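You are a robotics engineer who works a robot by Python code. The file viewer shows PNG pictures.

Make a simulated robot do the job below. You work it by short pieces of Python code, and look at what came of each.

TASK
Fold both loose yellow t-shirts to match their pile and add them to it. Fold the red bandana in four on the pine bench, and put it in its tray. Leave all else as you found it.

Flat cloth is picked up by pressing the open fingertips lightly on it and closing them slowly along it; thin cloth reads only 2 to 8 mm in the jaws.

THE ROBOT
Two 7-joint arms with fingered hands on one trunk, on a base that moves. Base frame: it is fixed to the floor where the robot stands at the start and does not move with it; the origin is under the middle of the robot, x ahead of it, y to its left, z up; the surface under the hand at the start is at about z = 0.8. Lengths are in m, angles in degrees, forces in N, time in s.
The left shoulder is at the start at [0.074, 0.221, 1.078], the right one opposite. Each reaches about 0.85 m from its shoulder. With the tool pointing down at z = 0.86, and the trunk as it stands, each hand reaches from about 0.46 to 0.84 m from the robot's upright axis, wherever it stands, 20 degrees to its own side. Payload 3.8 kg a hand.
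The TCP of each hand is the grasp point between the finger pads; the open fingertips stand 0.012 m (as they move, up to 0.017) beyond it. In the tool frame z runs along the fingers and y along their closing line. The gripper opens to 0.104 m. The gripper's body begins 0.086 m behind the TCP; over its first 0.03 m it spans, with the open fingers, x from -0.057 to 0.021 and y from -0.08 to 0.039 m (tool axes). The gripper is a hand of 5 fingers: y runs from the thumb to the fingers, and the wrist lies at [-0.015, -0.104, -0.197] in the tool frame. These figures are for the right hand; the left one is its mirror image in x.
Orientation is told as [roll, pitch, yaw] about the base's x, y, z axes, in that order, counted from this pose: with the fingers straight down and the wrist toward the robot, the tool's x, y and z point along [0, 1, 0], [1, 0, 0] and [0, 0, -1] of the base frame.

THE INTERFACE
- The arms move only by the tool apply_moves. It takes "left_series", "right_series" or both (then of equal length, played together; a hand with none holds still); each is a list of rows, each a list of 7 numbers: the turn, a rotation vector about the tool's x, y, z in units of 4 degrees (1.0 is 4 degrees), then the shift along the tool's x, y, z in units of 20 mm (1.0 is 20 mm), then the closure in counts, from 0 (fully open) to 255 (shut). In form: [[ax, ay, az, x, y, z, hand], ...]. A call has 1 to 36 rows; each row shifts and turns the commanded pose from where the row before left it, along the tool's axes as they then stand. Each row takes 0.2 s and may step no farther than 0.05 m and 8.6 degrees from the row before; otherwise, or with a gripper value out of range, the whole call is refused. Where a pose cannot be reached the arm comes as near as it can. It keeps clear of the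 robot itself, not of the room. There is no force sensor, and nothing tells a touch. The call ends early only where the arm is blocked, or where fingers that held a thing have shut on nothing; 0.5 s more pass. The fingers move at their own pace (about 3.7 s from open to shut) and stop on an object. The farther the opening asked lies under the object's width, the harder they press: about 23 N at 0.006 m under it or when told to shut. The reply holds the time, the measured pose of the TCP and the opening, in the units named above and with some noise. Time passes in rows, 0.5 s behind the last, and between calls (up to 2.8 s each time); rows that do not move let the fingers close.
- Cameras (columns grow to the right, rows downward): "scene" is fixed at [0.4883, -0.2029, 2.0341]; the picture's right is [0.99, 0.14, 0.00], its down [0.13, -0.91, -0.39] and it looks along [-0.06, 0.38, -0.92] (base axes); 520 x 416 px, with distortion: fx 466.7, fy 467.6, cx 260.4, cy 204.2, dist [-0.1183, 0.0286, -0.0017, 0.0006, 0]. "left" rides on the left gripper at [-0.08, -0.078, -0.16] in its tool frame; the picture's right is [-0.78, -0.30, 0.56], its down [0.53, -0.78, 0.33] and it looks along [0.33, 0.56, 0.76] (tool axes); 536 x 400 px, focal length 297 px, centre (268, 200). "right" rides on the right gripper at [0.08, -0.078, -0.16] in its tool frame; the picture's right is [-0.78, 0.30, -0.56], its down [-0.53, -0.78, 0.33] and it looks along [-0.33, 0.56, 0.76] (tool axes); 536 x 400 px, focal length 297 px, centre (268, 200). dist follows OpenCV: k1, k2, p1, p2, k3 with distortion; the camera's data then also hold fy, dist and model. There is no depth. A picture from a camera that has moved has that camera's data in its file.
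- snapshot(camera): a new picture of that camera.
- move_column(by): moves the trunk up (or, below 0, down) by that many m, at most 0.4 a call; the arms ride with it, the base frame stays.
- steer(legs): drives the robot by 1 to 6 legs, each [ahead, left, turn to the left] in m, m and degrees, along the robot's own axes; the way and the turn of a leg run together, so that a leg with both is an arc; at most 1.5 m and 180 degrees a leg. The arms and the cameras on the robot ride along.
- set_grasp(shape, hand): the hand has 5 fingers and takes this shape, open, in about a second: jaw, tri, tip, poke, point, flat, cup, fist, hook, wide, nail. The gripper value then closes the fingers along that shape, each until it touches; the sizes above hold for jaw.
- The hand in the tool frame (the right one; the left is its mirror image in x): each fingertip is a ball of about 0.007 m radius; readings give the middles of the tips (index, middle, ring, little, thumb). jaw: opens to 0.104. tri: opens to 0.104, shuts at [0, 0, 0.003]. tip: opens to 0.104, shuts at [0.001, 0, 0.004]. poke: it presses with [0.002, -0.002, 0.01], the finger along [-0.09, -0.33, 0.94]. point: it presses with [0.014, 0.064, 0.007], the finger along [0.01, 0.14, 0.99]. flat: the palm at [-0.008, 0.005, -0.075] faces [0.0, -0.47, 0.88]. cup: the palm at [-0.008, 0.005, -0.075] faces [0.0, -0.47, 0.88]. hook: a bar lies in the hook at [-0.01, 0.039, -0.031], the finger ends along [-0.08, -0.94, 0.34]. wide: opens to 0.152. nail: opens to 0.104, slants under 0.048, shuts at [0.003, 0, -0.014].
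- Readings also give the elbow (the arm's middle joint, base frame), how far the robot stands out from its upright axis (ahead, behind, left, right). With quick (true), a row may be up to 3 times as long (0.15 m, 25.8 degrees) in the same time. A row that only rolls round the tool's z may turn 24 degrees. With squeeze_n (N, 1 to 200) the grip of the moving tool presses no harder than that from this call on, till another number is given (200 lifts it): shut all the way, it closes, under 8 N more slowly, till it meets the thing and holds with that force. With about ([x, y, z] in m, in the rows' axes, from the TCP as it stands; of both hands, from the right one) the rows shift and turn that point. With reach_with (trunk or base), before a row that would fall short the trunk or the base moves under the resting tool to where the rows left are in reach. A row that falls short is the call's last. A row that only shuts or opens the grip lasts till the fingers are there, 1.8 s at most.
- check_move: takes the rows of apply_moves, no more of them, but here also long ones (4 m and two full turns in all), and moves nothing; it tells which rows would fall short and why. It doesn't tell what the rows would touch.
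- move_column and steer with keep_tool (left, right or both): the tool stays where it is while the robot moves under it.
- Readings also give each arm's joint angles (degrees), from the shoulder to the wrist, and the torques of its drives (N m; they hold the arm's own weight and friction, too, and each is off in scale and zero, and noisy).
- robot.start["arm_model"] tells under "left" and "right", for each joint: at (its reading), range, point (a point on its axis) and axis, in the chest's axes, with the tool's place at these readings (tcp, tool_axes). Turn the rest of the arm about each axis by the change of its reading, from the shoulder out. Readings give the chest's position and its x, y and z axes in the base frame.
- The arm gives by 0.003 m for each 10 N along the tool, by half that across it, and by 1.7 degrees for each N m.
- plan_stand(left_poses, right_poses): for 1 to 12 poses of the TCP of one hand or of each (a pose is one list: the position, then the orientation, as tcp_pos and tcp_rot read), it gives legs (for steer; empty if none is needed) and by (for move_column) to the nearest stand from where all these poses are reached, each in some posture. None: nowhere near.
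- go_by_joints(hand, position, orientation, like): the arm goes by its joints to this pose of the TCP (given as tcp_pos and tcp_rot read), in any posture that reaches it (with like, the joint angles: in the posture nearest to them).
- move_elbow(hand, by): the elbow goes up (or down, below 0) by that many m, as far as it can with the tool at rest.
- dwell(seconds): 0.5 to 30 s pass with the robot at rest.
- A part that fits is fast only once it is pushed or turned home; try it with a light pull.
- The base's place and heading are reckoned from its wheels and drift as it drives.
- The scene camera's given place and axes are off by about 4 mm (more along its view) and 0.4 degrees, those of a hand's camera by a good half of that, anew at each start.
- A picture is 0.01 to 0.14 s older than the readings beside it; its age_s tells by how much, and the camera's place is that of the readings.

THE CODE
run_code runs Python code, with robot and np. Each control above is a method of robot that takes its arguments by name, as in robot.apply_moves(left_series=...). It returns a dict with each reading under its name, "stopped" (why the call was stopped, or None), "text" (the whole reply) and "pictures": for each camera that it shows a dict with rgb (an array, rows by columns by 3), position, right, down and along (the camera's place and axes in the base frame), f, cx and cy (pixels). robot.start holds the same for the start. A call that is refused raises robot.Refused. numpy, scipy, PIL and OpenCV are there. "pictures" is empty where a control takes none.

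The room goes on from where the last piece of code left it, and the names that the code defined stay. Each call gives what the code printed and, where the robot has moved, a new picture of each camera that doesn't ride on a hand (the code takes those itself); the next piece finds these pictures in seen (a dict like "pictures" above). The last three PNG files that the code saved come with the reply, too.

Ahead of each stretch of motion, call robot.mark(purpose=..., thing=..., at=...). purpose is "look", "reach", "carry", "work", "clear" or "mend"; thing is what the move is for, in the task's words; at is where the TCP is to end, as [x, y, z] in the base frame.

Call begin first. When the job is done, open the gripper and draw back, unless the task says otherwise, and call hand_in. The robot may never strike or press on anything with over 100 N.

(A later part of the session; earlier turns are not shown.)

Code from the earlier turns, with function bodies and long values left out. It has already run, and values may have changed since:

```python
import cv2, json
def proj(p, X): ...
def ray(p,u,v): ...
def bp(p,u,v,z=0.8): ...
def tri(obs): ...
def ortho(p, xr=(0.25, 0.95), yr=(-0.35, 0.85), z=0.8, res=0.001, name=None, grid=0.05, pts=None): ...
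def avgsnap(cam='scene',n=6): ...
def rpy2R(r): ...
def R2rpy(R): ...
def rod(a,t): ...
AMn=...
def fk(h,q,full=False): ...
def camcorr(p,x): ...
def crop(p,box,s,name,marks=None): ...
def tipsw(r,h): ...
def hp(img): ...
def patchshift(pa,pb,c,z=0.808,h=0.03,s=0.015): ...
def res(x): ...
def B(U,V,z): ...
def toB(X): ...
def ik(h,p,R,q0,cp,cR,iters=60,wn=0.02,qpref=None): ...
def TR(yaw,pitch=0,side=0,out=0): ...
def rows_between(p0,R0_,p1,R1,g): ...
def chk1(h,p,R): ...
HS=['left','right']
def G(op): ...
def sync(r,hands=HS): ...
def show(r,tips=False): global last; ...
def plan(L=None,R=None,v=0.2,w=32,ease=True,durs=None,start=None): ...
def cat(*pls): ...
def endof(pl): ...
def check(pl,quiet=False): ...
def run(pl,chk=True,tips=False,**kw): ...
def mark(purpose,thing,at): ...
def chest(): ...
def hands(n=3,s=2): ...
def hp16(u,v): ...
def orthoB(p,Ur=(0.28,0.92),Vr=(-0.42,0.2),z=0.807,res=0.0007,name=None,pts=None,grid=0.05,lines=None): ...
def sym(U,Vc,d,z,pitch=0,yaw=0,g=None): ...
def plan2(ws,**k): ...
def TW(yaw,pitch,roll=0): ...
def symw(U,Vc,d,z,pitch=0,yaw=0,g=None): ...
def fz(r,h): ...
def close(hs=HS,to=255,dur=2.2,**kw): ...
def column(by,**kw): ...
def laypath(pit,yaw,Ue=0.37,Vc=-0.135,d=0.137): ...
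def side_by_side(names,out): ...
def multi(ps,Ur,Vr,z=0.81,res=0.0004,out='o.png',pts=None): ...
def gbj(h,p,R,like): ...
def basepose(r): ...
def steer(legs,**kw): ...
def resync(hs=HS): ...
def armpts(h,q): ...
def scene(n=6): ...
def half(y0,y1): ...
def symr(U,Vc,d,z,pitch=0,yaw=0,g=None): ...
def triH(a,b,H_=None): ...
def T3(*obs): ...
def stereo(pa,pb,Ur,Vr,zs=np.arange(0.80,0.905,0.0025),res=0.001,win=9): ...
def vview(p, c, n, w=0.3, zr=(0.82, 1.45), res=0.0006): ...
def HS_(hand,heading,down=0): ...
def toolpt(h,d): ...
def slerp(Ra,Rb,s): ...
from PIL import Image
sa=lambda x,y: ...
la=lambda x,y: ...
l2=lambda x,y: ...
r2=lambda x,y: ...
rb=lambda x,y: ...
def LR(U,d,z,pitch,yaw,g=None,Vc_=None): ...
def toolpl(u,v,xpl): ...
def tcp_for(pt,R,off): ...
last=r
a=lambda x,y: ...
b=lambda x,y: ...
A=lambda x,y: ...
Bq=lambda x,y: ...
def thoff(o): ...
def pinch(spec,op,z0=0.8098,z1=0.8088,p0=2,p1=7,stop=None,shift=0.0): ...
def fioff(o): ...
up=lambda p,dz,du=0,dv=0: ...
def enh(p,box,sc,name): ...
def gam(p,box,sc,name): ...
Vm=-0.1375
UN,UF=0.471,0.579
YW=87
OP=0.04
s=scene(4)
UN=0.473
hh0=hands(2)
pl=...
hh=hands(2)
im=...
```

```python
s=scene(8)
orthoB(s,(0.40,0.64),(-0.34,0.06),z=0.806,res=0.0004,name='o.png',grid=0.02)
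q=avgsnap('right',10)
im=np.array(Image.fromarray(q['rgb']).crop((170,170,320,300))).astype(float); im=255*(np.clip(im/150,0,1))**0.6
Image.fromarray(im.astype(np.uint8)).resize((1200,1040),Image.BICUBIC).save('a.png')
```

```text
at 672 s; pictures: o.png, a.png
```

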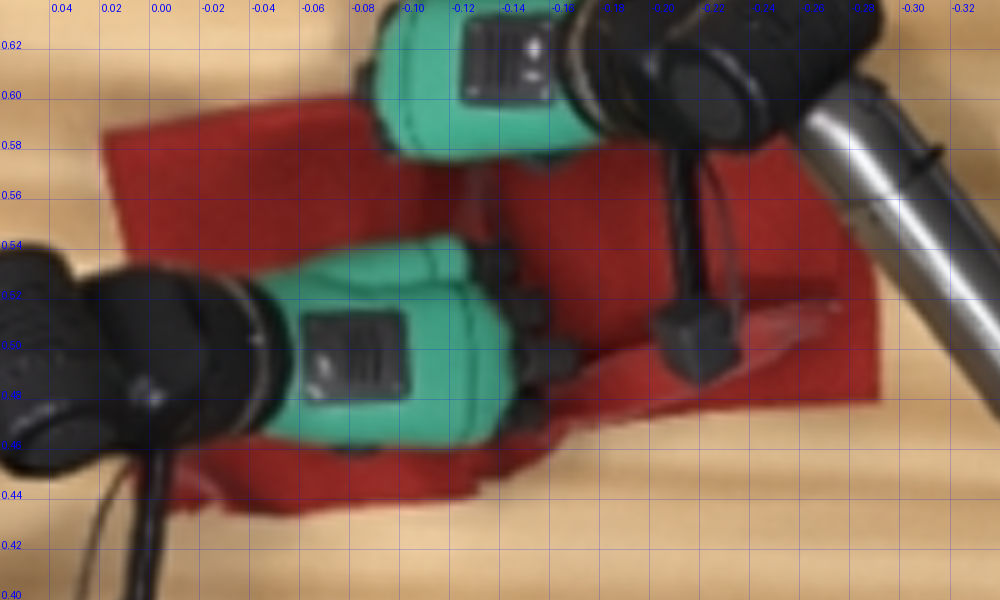

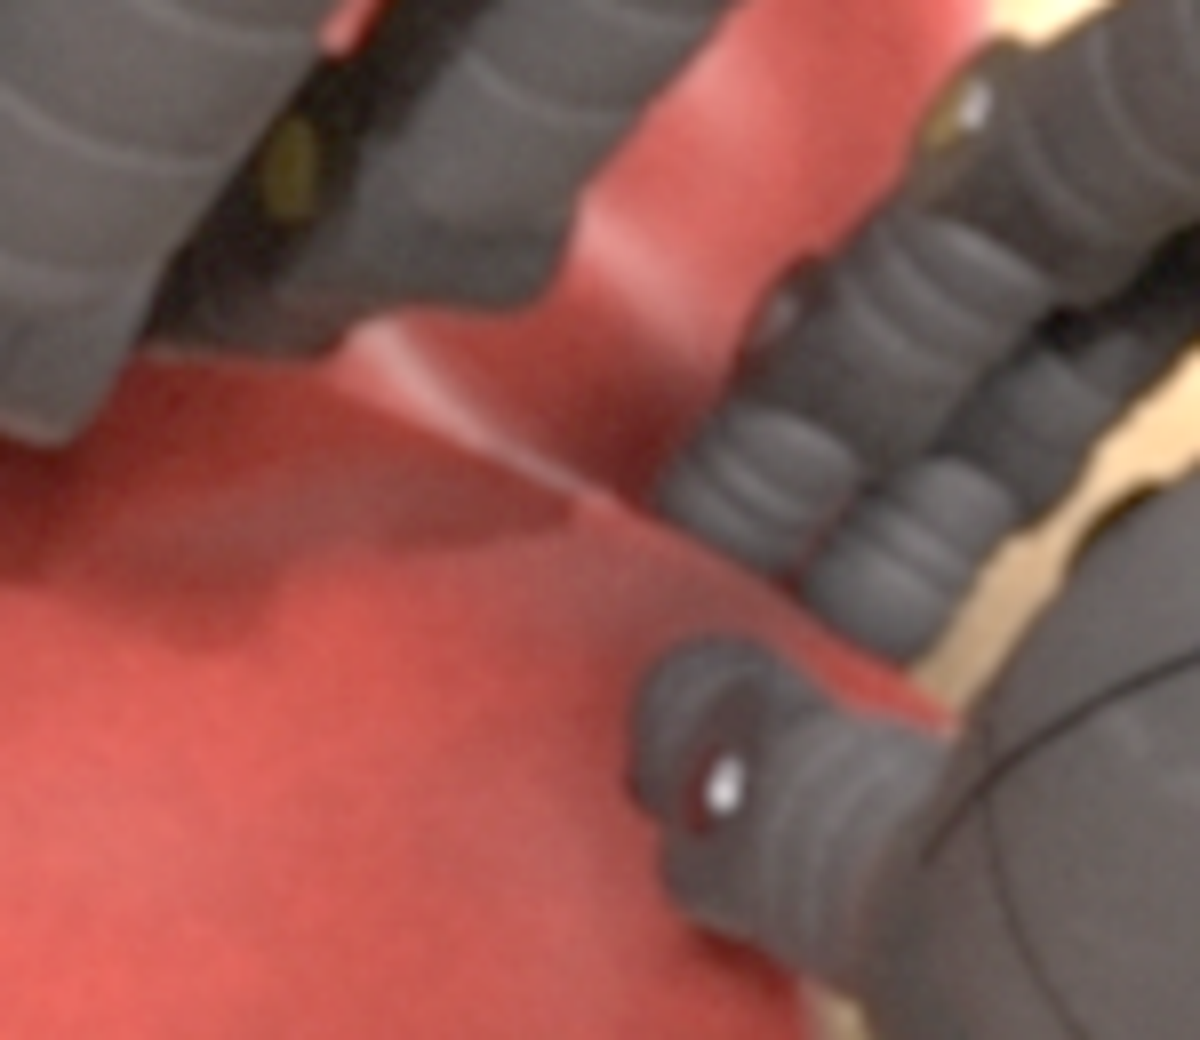

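```python
pl=plan(L=[((UN,Vm-0.002,0.8102),TW(-YW,7),255)],R=[((UF,Vm+0.001,0.8096),TW(YW,8),255)],durs=[0.8],ease=False)
for h in HS:
    for r_ in pl[h]['rows']: r_[6]=255
run(pl,chk=False,tips=True)
mark('work','red bandana',(UN,-0.03,0.99))
pl=plan(L=[((UN,Vm,0.88),TW(-YW,2),None)],R=[((UF,Vm-0.002,0.88),TW(YW,2),None)],v=0.1)
run(pl,tips=True)
hh=hands(3); s=scene(4)
crop(s,(215,235,365,410),6,'c.png')
```

```text
t 673.2 stopped None chest [0.0605, -0.129, 1.086] base [0.0252, -0.138, 10.8]
  left B [ 0.4716 -0.1374  0.8129] err mm [-1.4  2.1  2.7] deg [-0.   0.7  0.4] gap 0.0079 q [58.7, 34.8, -50.8, 105.8, 81.5, -69.9, -34.8] tq [9.24, 1.65, 3.24, 2.58, -0.04, -0.02, 0.08]
     tips [[-0.0066, 0.009, 0.0033], [0.011, 0.0118, 0.004], [0.0279, 0.0068, 0.0004], [0.0432, 0.0065, -0.0116], [-0.0014, -0.0049, 0.0]]
  right B [ 0.5782 -0.1371  0.8116] err mm [-0.8 -0.6  2. ] deg [ 0.1  0.  -0.1] gap 0.0064 q [68.1, 21.7, -49.2, 75.5, 85.5, -74.0, -50.6] tq [13.38, -0.72, 2.4, 4.3, 0.13, 0.45, -0.1]
     tips [[0.0061, 0.0107, 0.0037], [-0.0108, 0.0107, 0.0035], [-0.0275, 0.0053, 0.0009], [-0.0426, 0.0081, -0.0123], [0.0008, -0.0026, 0.0002]]
t 675.4 stopped None chest [0.0616, -0.1289, 1.0866] base [0.0253, -0.138, 10.8]
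  left B [ 0.4714 -0.1349  0.8778] err mm [-1.6  2.6 -2.2] deg [-0.1  0.5  0.3] gap 0.004 q [67.7, 32.4, -49.8, 106.9, 82.9, -79.7, -26.8] tq [12.72, -0.37, 6.43, 3.33, 0.58, 0.49, 0.19]
     tips [[-0.008, 0.0089, 0.0042], [0.0113, 0.0107, 0.004], [0.0281, 0.0056, 0.001], [0.0413, 0.0059, -0.0114], [-0.0018, -0.0055, 0.001]]
  right B [ 0.579  -0.1403  0.8787] err mm [-0.  -0.8 -1.3] deg [ 0.1 -0.1 -0.2] gap 0.0022 q [77.3, 20.8, -50.7, 76.7, 84.9, -81.7, -42.6] tq [16.0, -0.08, 4.72, 4.78, 0.31, 0.86, -0.07]
     tips [[0.0083, 0.0106, 0.0059], [-0.0107, 0.0067, 0.0029], [-0.0275, 0.004, -0.0001], [-0.0423, 0.0064, -0.0124], [0.0013, -0.0014, -0.0001]]
at 676 s; pictures: scene, hands.png, c.png
```

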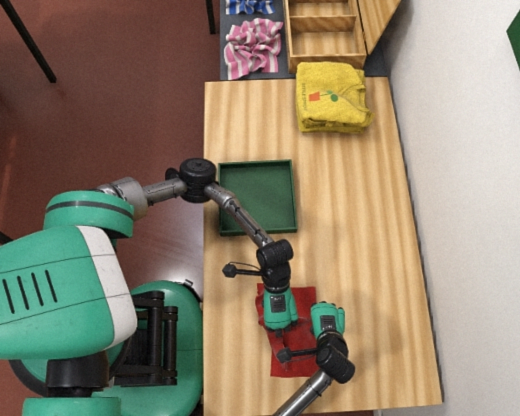

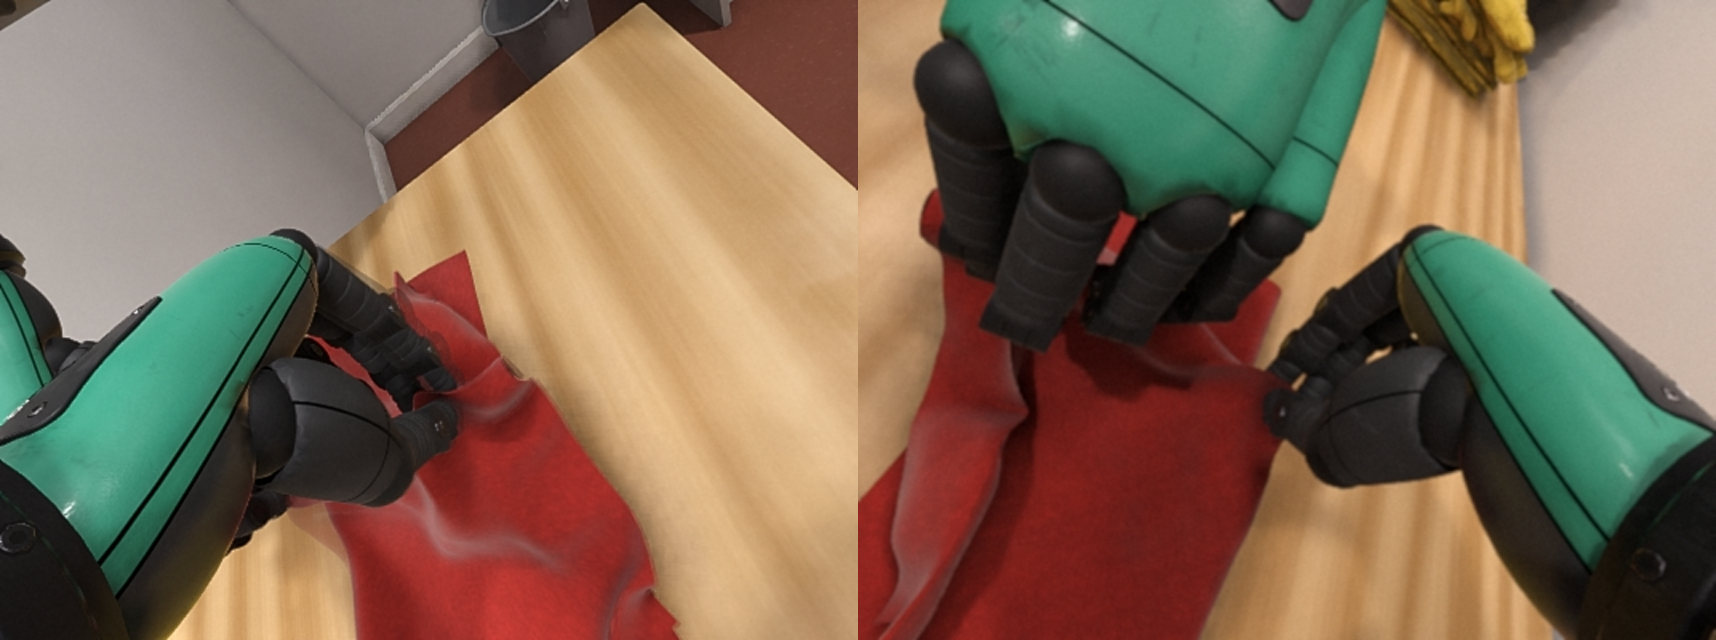

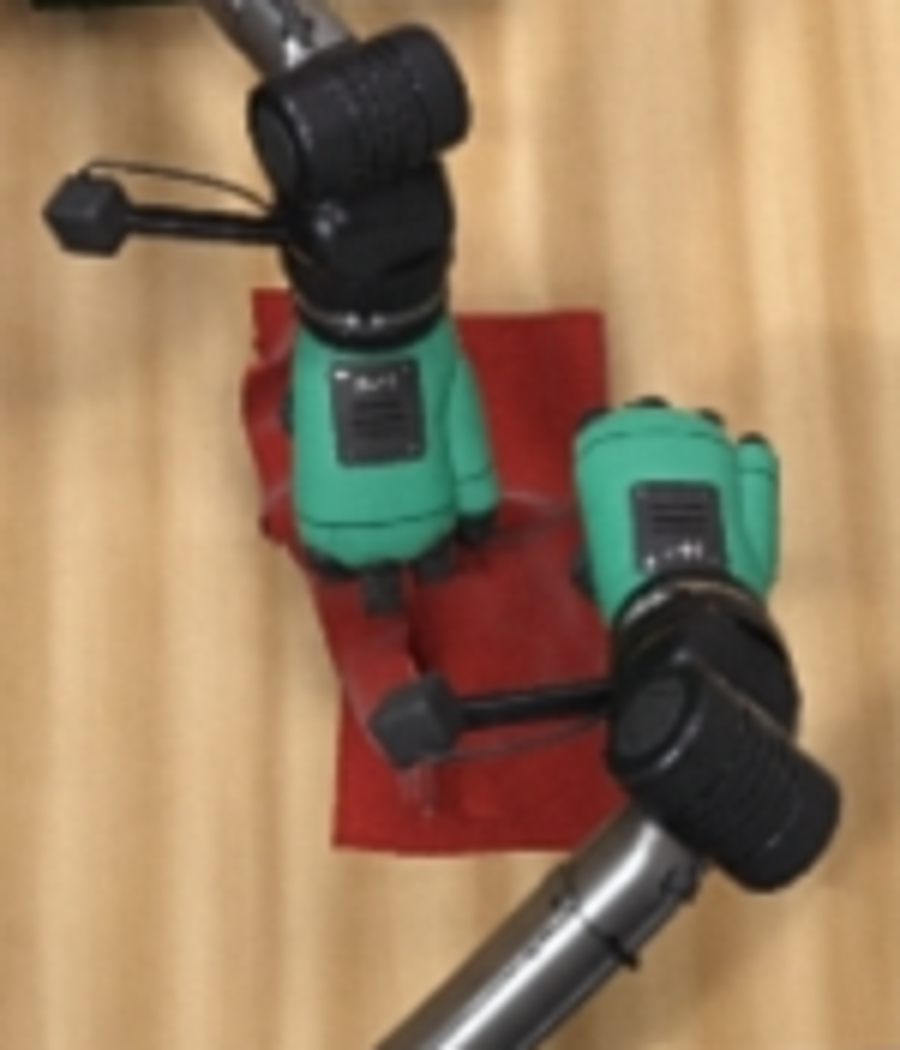

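```python
pl=plan(L=[((UN,Vm,0.95),TW(-YW,0),None),((UN,Vm+0.02,0.995),None,None),((UN,-0.04,1.0),None,None)],R=[((UF+0.002,Vm-0.002,0.95),TW(YW,0),None),((UF+0.002,Vm+0.018,0.995),None,None),((UF+0.002,-0.042,1.0),None,None)],v=0.1)
run(pl,tips=True)
robot.snapshot(camera='scene')
hh=hands(3); s=scene(4)
crop(s,(215,200,365,375),6,'c.png')
```

```text
t 678.8 stopped None chest [0.062, -0.1287, 1.0859] base [0.0253, -0.138, 10.8]
  left B [ 0.4711 -0.0374  0.9981] err mm [-1.9  2.6 -1.9] deg [0.1 0.5 0.5] gap 0.0026 q [77.8, 40.2, -37.8, 106.0, 98.0, -95.8, -27.2] tq [13.58, 1.19, 6.0, 1.73, 0.7, 0.26, 0.27]
     tips [[-0.0018, 0.0093, 0.0035], [0.0113, 0.0107, 0.004], [0.0278, 0.0037, 0.0012], [0.0428, 0.0042, -0.0115], [0.0022, -0.0044, 0.0016]]
  right B [ 0.581  -0.0423  0.9986] err mm [ 0.  -0.3 -1.4] deg [ 0.1 -0.1 -0.2] gap 0.0011 q [95.8, 2.5, -52.1, 59.0, 84.7, -87.4, -35.0] tq [16.78, -0.01, 3.8, 4.22, -0.04, 1.04, -0.04]
     tips [[0.0031, 0.0106, 0.0053], [-0.012, 0.0062, 0.0032], [-0.0282, 0.0029, 0.0001], [-0.0414, 0.0047, -0.0121], [0.0001, -0.0014, 0.0017]]
at 679 s; pictures: scene, hands.png, c.png
```

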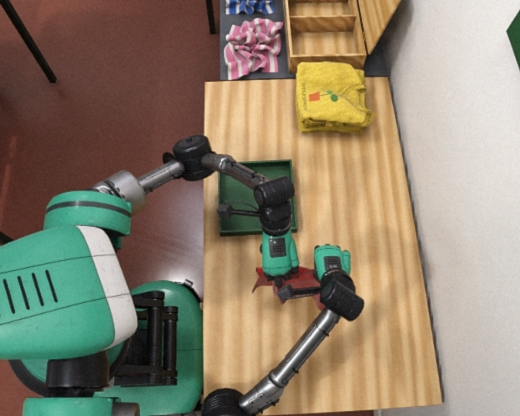

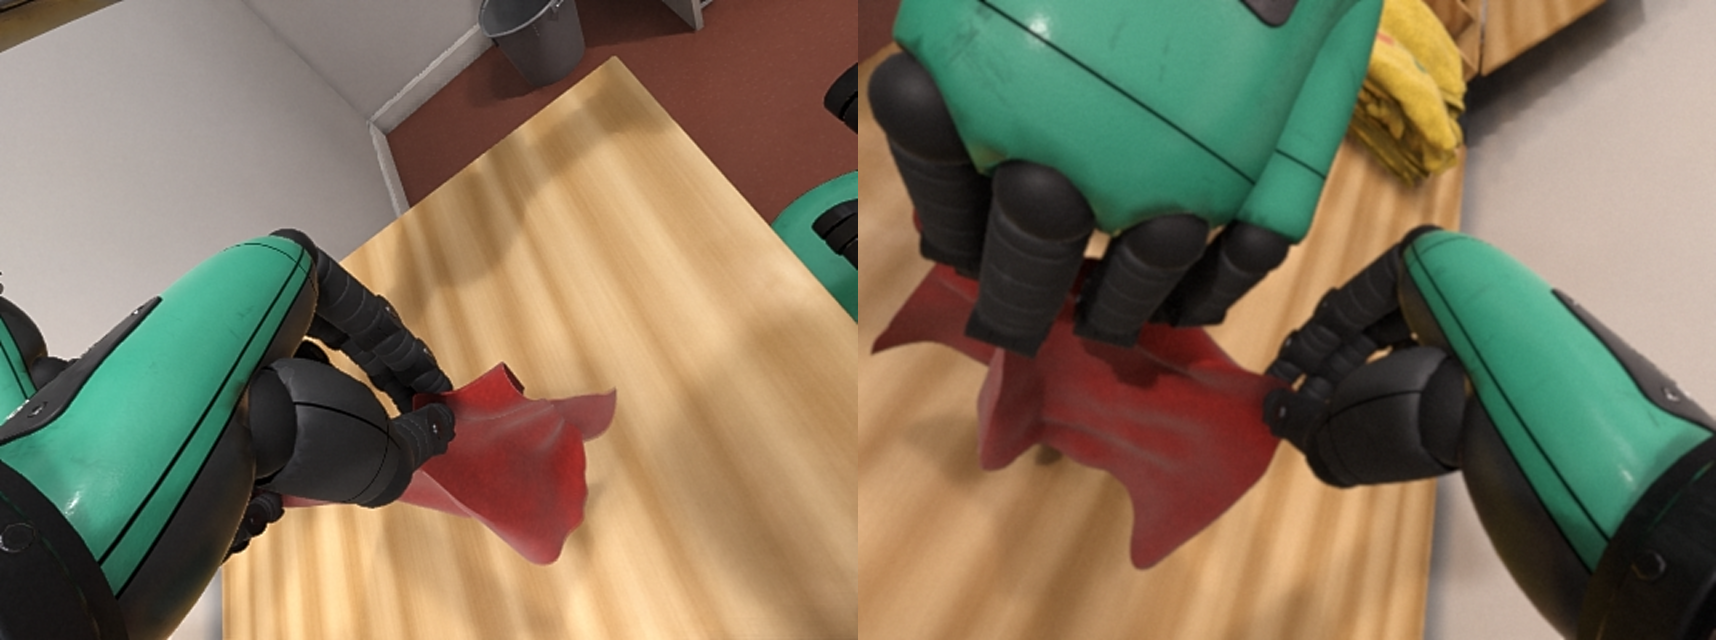

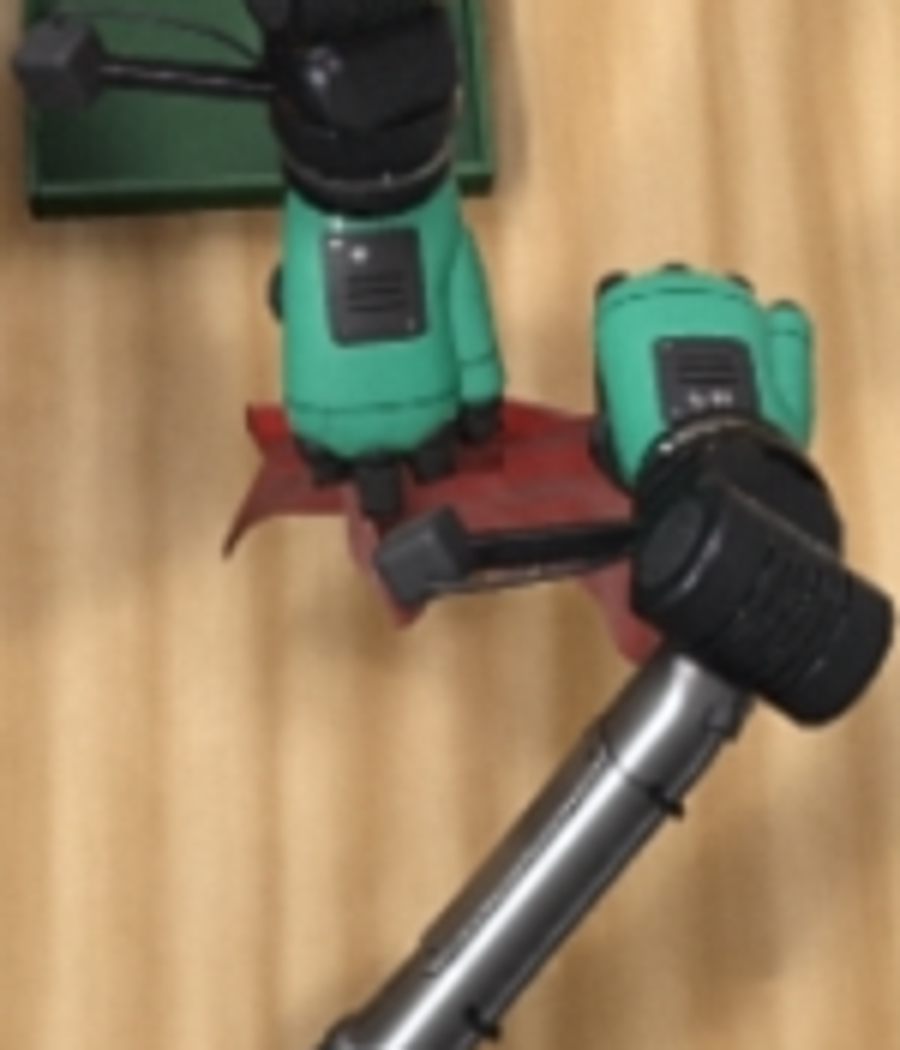

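```python
hh=hands(10); s=scene(10)
gam(hh['left'],(160,200,400,370),5,'a.png'); gam(hh['right'],(0,140,290,370),4,'b.png'); gam(s,(245,255,335,320),14,'c.png')
print('pt',T3((hh['left'],614/1.6,388/1.6),(hh['right'],(871-858)/1.6,353/1.6),(s,215+225/6,200+558/6)))
print('fluteR',T3((hh['right'],(990-858)/1.6,470/1.6),(s,215+403/6,200+630/6)))
print('farR',T3((hh['right'],(1143-858)/1.6,569/1.6),(s,215+640/6,200+665/6)))
```

```text
pt (array([ 0.43 , -0.055,  0.862]), [(np.float64(-4.4), np.float64(2.8)), (np.float64(2.4), np.float64(0.1)), (np.float64(-2.4), np.float64(0.6))])
fluteR (array([ 0.506, -0.087,  0.868]), [(np.float64(2.6), np.float64(3.0)), (np.float64(-1.2), np.float64(-0.5))])
farR (array([ 0.611, -0.102,  0.831]), [(np.float64(0.8), np.float64(-0.8)), (np.float64(-0.2), np.float64(0.3))])
at 679 s; pictures: a.png, b.png, c.png
```

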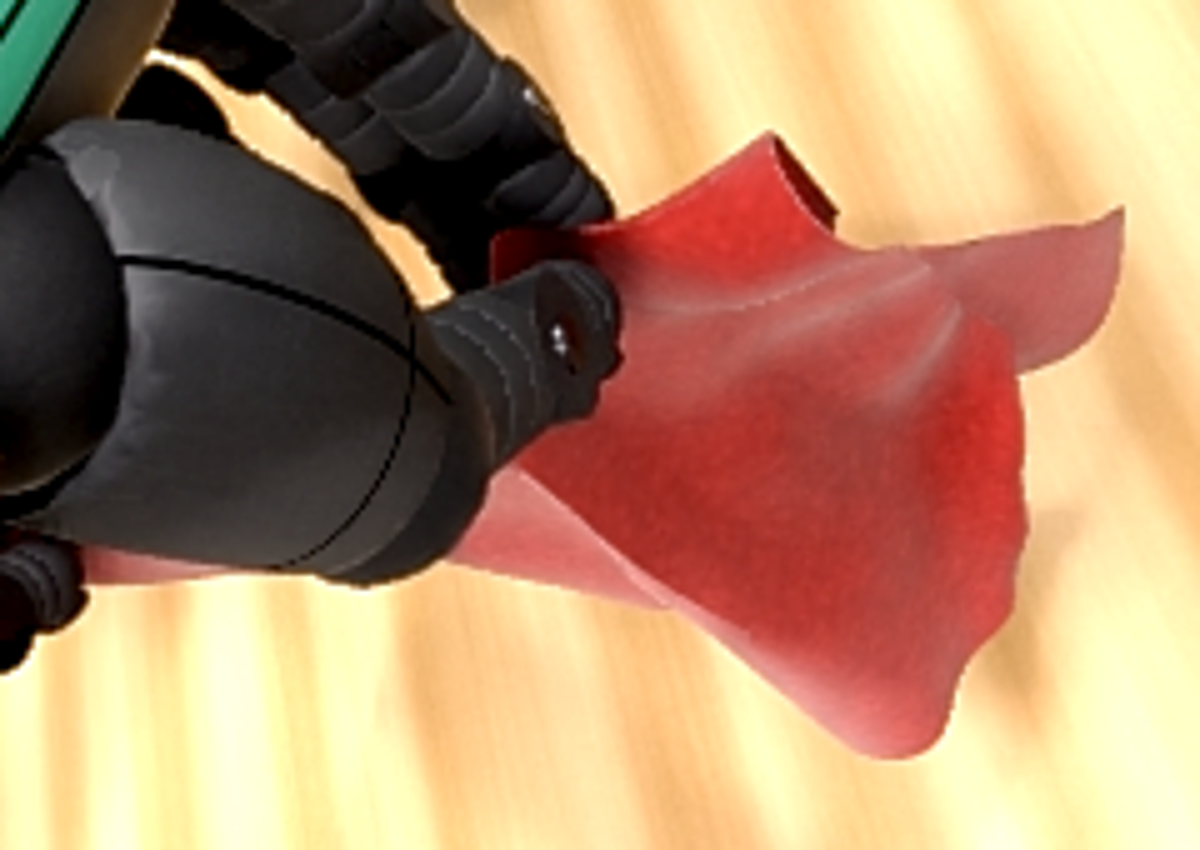

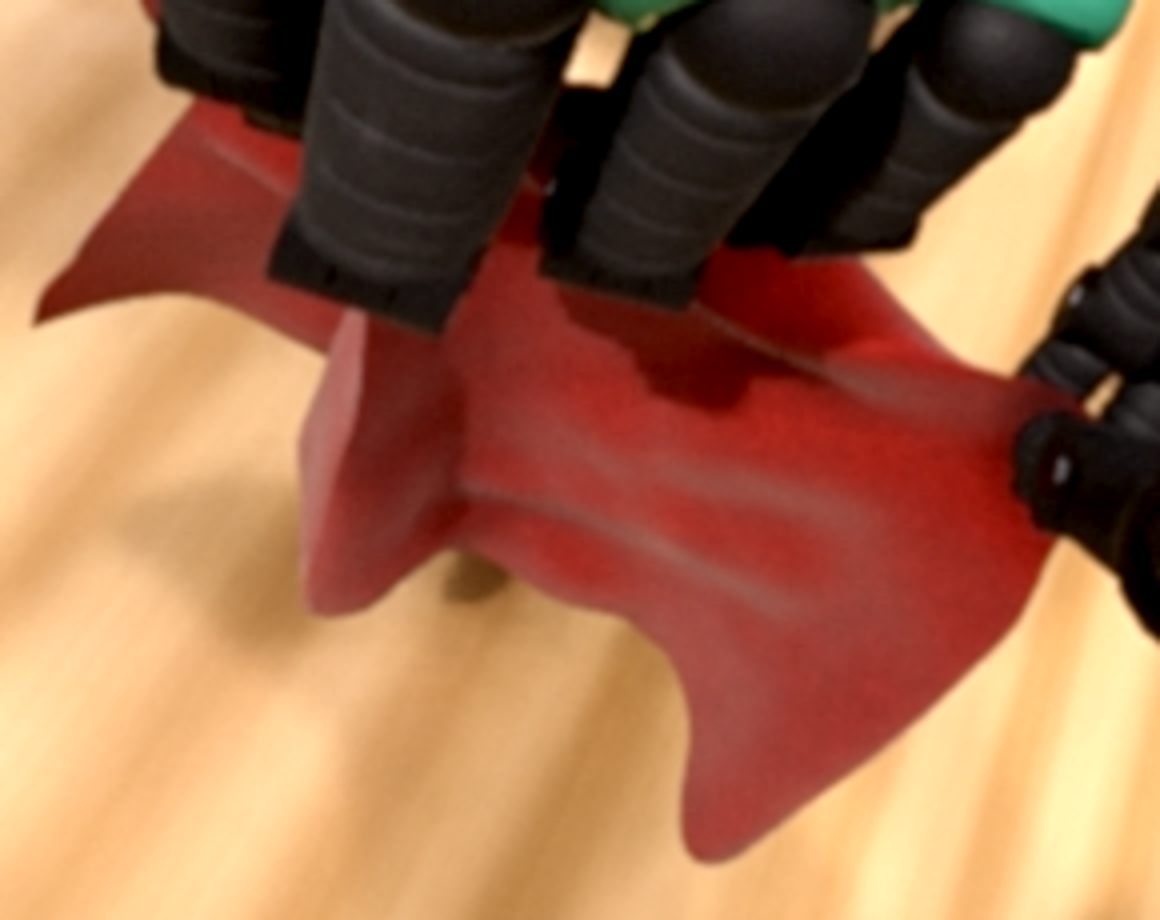

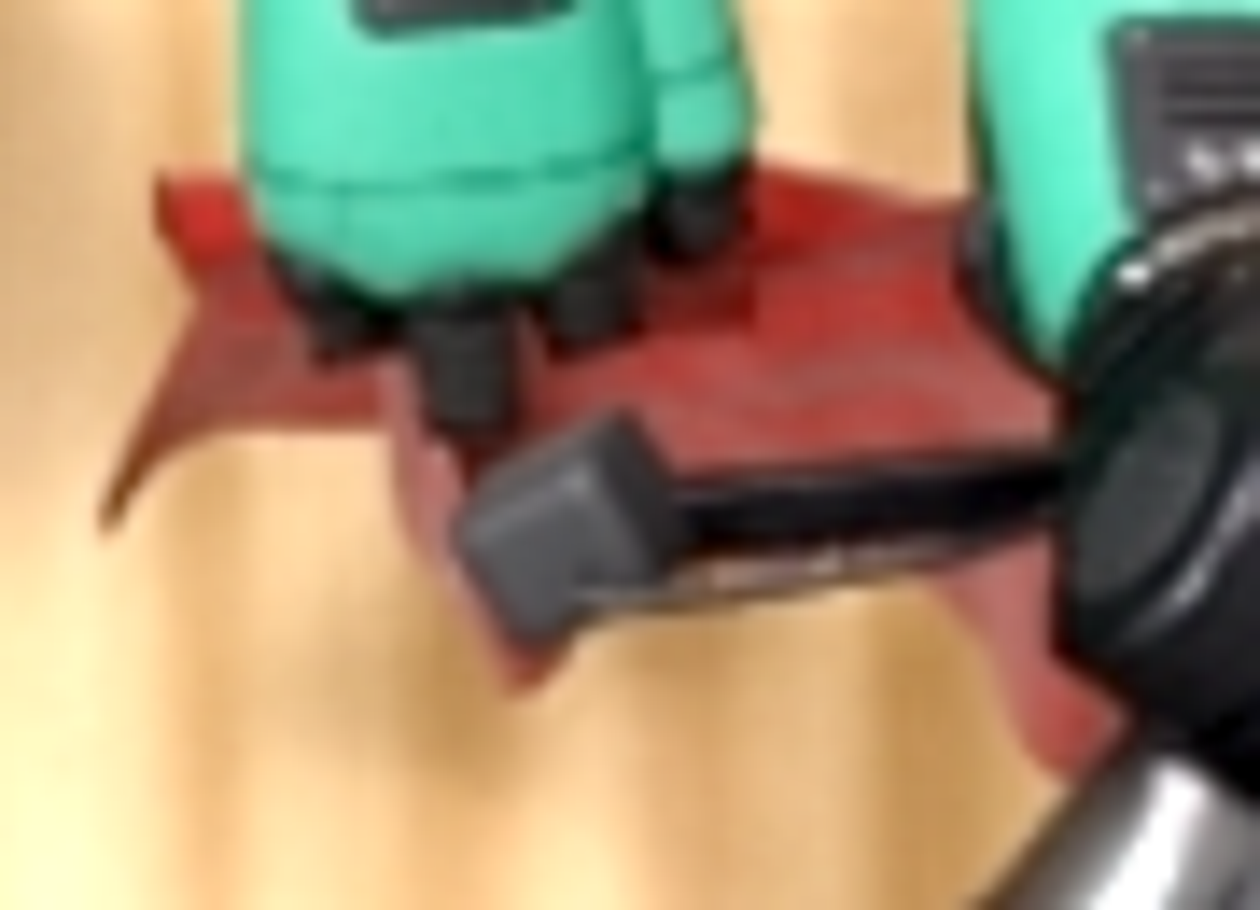

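```python
UN2,UF2=0.448,0.556
def WP(V,z,lean,dU=0,g=None): return ((UN2+dU,V,z),TW(-YW,lean),g),((UF2+dU,V-0.002,z),TW(YW,-lean*0.8),g)
Wa=[WP(-0.265,0.995,0)]
Wb=[WP(-0.255,0.968,0),WP(-0.23,0.952,0),WP(-0.17,0.94,3),WP(-0.11,0.89,12),WP(-0.055,0.843,22),WP(-0.015,0.828,25)]
pa=plan(L=[w[0] for w in Wa],R=[w[1] for w in Wa],v=0.14)
pb=plan(L=[w[0] for w in Wb],R=[w[1] for w in Wb],v=0.09,start=endof(pa))
pl=cat(pa,pb); check(pl)
for h in HS:
    q=last[h+'_joint angles']
    for i in range(len(pl[h]['p'])):
        q,e=ik(h,pl[h]['p'][i],pl[h]['R'][i],q,*chest())
        if i%6==0 or i==len(pl[h]['p'])-1: print(h,i,np.round(toB(pl[h]['p'][i]),3),np.round(q),round(e,4),armpts(h,q)[1:].tolist())
```

```text
check 31 rows: every row is in reach
left 0 [ 0.473 -0.04   1.   ] [ 78.  40. -38. 105.  98. -96. -27.] 0.0 [[0.3, 0.255, 1.0], [0.482, 0.065, 1.197]]
left 6 [ 0.459 -0.166  0.997] [ 84.  23. -48. 103.  89. -91. -15.] 0.0 [[0.344, 0.179, 1.006], [0.468, -0.061, 1.194]]
left 12 [ 0.448 -0.264  0.991] [ 88.   9. -55.  94.  82. -86.  -9.] 0.0 [[0.362, 0.106, 1.018], [0.457, -0.159, 1.188]]
left 18 [ 0.448 -0.186  0.944] [ 78.  25. -52. 107.  84. -83. -15.] 0.0 [[0.332, 0.184, 0.976], [0.457, -0.074, 1.138]]
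left 24 [ 0.448 -0.101  0.882] [ 56.  44. -41. 115.  93. -71. -34.] 0.0 [[0.245, 0.272, 0.931], [0.455, 0.048, 1.049]]
left 30 [ 0.448 -0.019  0.829] [ 35.  56. -28. 111. 112. -64. -62.] 0.0003 [[0.167, 0.316, 0.924], [0.453, 0.16, 0.964]]
left 31 [ 0.448 -0.015  0.828] [ 35.  56. -27. 110. 113. -64. -63.] 0.0 [[0.165, 0.317, 0.925], [0.454, 0.164, 0.963]]
right 0 [ 0.581 -0.042  1.   ] [ 96.   2. -52.  59.  85. -87. -35.] 0.0 [[0.369, -0.348, 1.06], [0.59, -0.147, 1.197]]
right 6 [ 0.567 -0.168  0.997] [ 89.  22. -46.  77.  90. -94. -36.] 0.0 [[0.352, -0.447, 1.028], [0.576, -0.273, 1.194]]
right 12 [ 0.556 -0.266  0.991] [ 84.  35. -41.  84.  95. -98. -42.] 0.0 [[0.321, -0.509, 1.016], [0.565, -0.372, 1.188]]
right 18 [ 0.556 -0.188  0.944] [ 82.  27. -47.  84.  88. -91. -37.] 0.0 [[0.335, -0.472, 0.997], [0.566, -0.288, 1.144]]
right 24 [ 0.556 -0.103  0.882] [ 84.  13. -58.  75.  78. -88. -32.] 0.0 [[0.355, -0.4, 0.997], [0.568, -0.169, 1.095]]
right 30 [ 0.556 -0.021  0.829] [ 87.  -6. -67.  53.  72. -85. -33.] 0.0 [[0.355, -0.3, 1.01], [0.569, -0.052, 1.05]]
right 31 [ 0.556 -0.017  0.828] [ 87.  -7. -67.  52.  71. -85. -33.] 0.0001 [[0.355, -0.296, 1.012], [0.569, -0.048, 1.049]]
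at 679 s; pictures: scene
```

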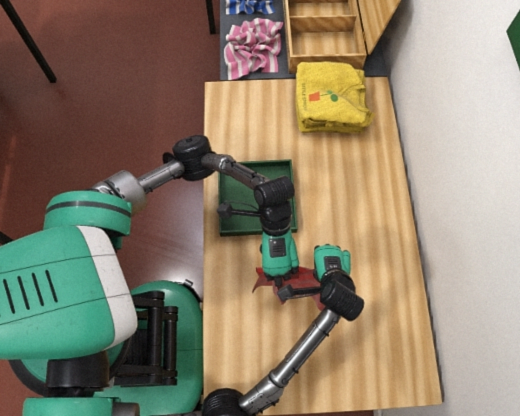

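```python
mark('work','red bandana',(UN2,-0.015,0.828))
run(pa); run(pb,tips=True)
hh=hands(4); s=scene(6)
crop(s,(215,220,365,395),6,'c.png')
multi([s,hh['left'],hh['right']],(0.37,0.63),(-0.26,0.06),z=0.81,res=0.00055,out='o.png')
```

```text
t 682.0 stopped None chest [0.0619, -0.1291, 1.0867] base [0.0253, -0.138, 10.8]
  left B [ 0.4446 -0.263   0.9922] err mm [-3.4  2.  -2.8] deg [0.1 0.3 0.5] gap 0.0026 q [87.7, 9.4, -54.7, 95.2, 81.7, -86.4, -9.2] tq [14.24, -1.49, 6.84, 2.58, 0.25, 0.72, 0.26]
  right B [ 0.5553 -0.2676  0.9929] err mm [-0.7 -0.6 -2.1] deg [-0.  -0.1 -0.2] gap 0.0011 q [83.9, 34.8, -41.1, 83.6, 95.3, -98.0, -41.7] tq [15.63, 0.41, 4.34, 3.44, 0.33, 0.68, -0.06]
t 686.7 stopped None chest [0.0611, -0.1289, 1.087] base [0.0253, -0.138, 10.8]
  left B [ 0.4472 -0.0125  0.8261] err mm [-0.8  2.5 -1.9] deg [0.2 0.1 0.3] gap 0.0029 q [34.4, 56.0, -27.3, 110.2, 112.7, -64.7, -63.7] tq [9.82, 5.93, 6.04, 3.7, 0.8, 0.13, 0.25]
     tips [[-0.0018, 0.0093, 0.0035], [0.0113, 0.0107, 0.004], [0.0278, 0.0037, 0.0012], [0.0428, 0.0042, -0.0115], [0.0022, -0.0044, 0.0016]]
  right B [ 0.5555 -0.0171  0.8273] err mm [-0.5 -0.1 -0.7] deg [ 0.  -0.1  0.1] gap 0.0011 q [89.8, -6.1, -72.3, 51.9, 77.0, -82.1, -32.3] tq [16.32, -1.52, 3.67, 3.82, -0.15, 0.56, -0.03]
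     tips [[0.0031, 0.0106, 0.0053], [-0.012, 0.0062, 0.0032], [-0.0282, 0.0029, 0.0001], [-0.0414, 0.0047, -0.0121], [0.0001, -0.0014, 0.0017]]
at 687 s; pictures: scene, hands.png, c.png, o.png
```

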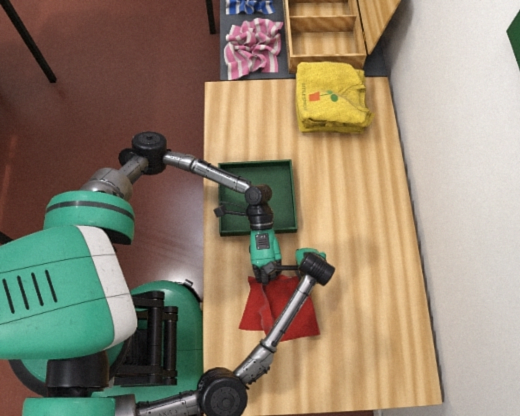

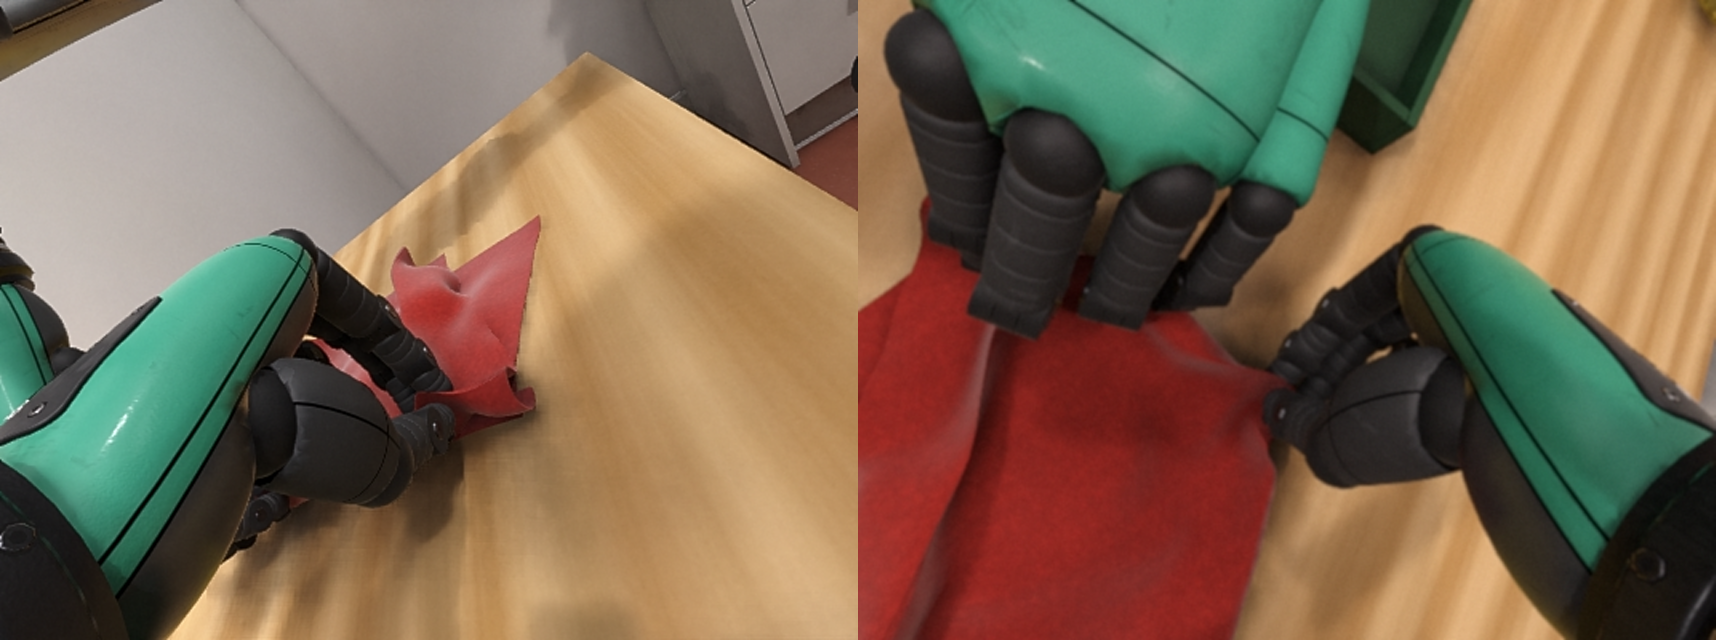

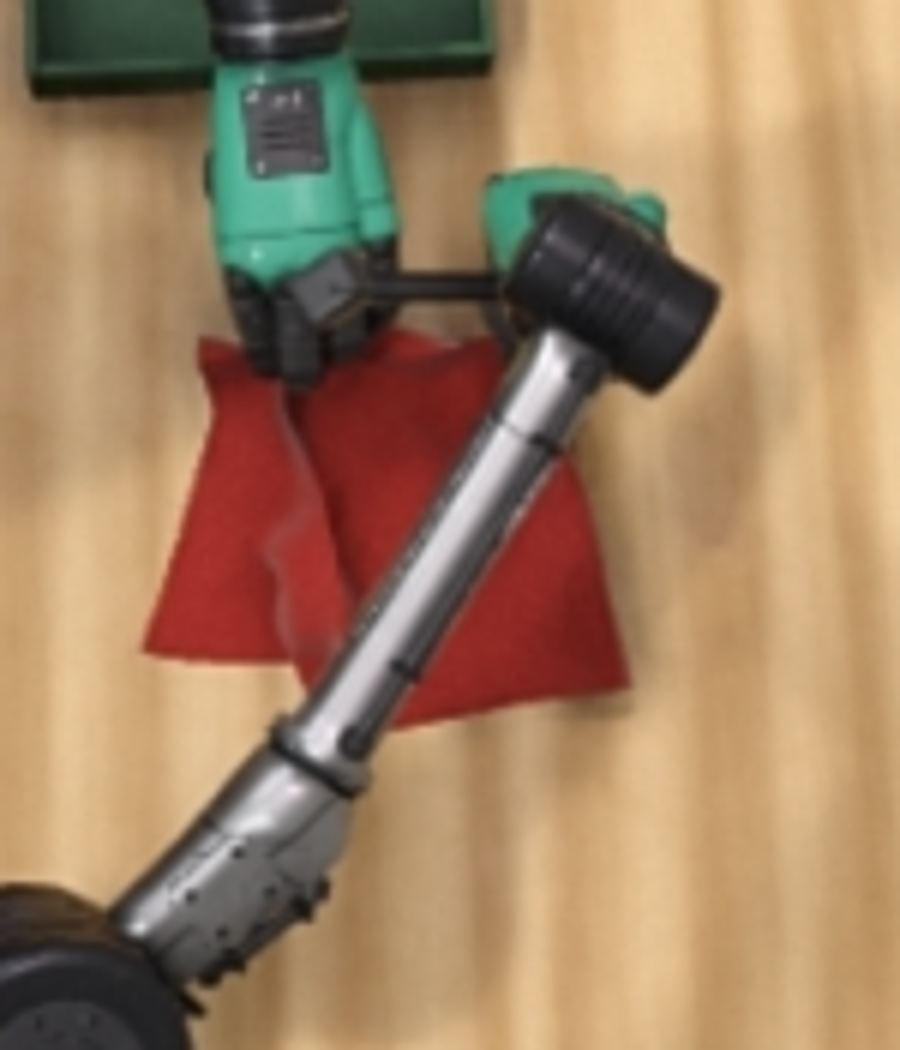

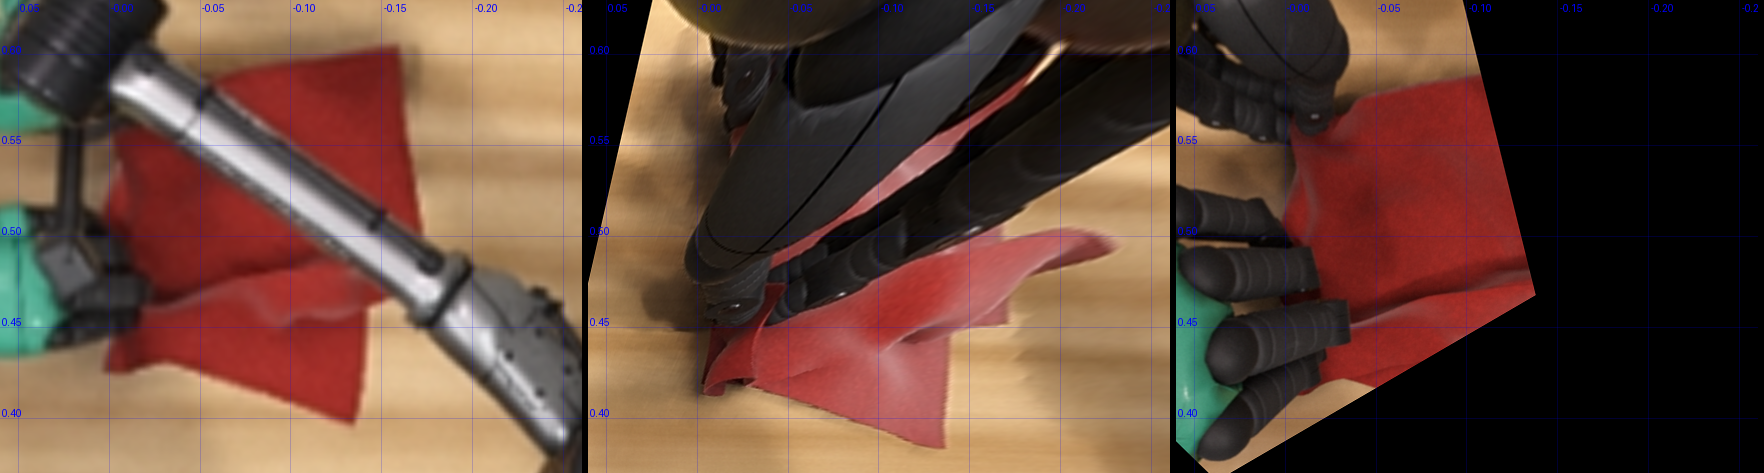

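```python
mark('clear','red bandana',(0.45,-0.06,0.89))
W1=[WP(-0.011,0.8225,25),WP(-0.011,0.824,22,g=G(0.032)),WP(-0.008,0.86,10),WP(-0.03,0.90,0)]
pl=plan(L=[w[0] for w in W1],R=[w[1] for w in W1],durs=[0.3,1.3,0,0],v=0.1)
run(pl,tips=True)
hh=hands(6); s=scene(8)
crop(s,(215,220,365,395),6,'c.png')
multi([s,hh['left'],hh['right']],(0.36,0.63),(-0.24,0.06),z=0.81,res=0.0005,out='o.png')
```

```text
t 690.4 stopped None chest [0.0619, -0.1286, 1.086] base [0.0253, -0.138, 10.8]
  left B [ 0.4468 -0.0274  0.8983] err mm [-1.2  2.6 -1.7] deg [0.1 0.4 0.6] gap 0.0332 q [62.3, 49.1, -39.2, 115.7, 93.8, -84.9, -32.7] tq [11.14, 3.29, 6.77, 2.17, 0.44, 0.68, 0.13]
     tips [[-0.0058, 0.0225, 0.0037], [0.0112, 0.0229, 0.0037], [0.0279, 0.0228, 0.0007], [0.0431, 0.0254, -0.0125], [0.0012, -0.024, 0.003]]
  right B [ 0.5555 -0.0326  0.8985] err mm [-0.5 -0.6 -1.5] deg [ 0.2 -0.1 -0. ] gap 0.0319 q [94.7, 12.4, -74.6, 71.8, 96.6, -68.4, -31.8] tq [16.78, -0.73, 5.65, 3.02, 0.23, 0.67, 0.06]
     tips [[0.006, 0.0232, 0.003], [-0.0108, 0.023, 0.0042], [-0.0283, 0.0235, 0.0005], [-0.043, 0.0257, -0.0118], [0.0, -0.0226, 0.003]]
at 690 s; pictures: scene, hands.png, c.png, o.png
```

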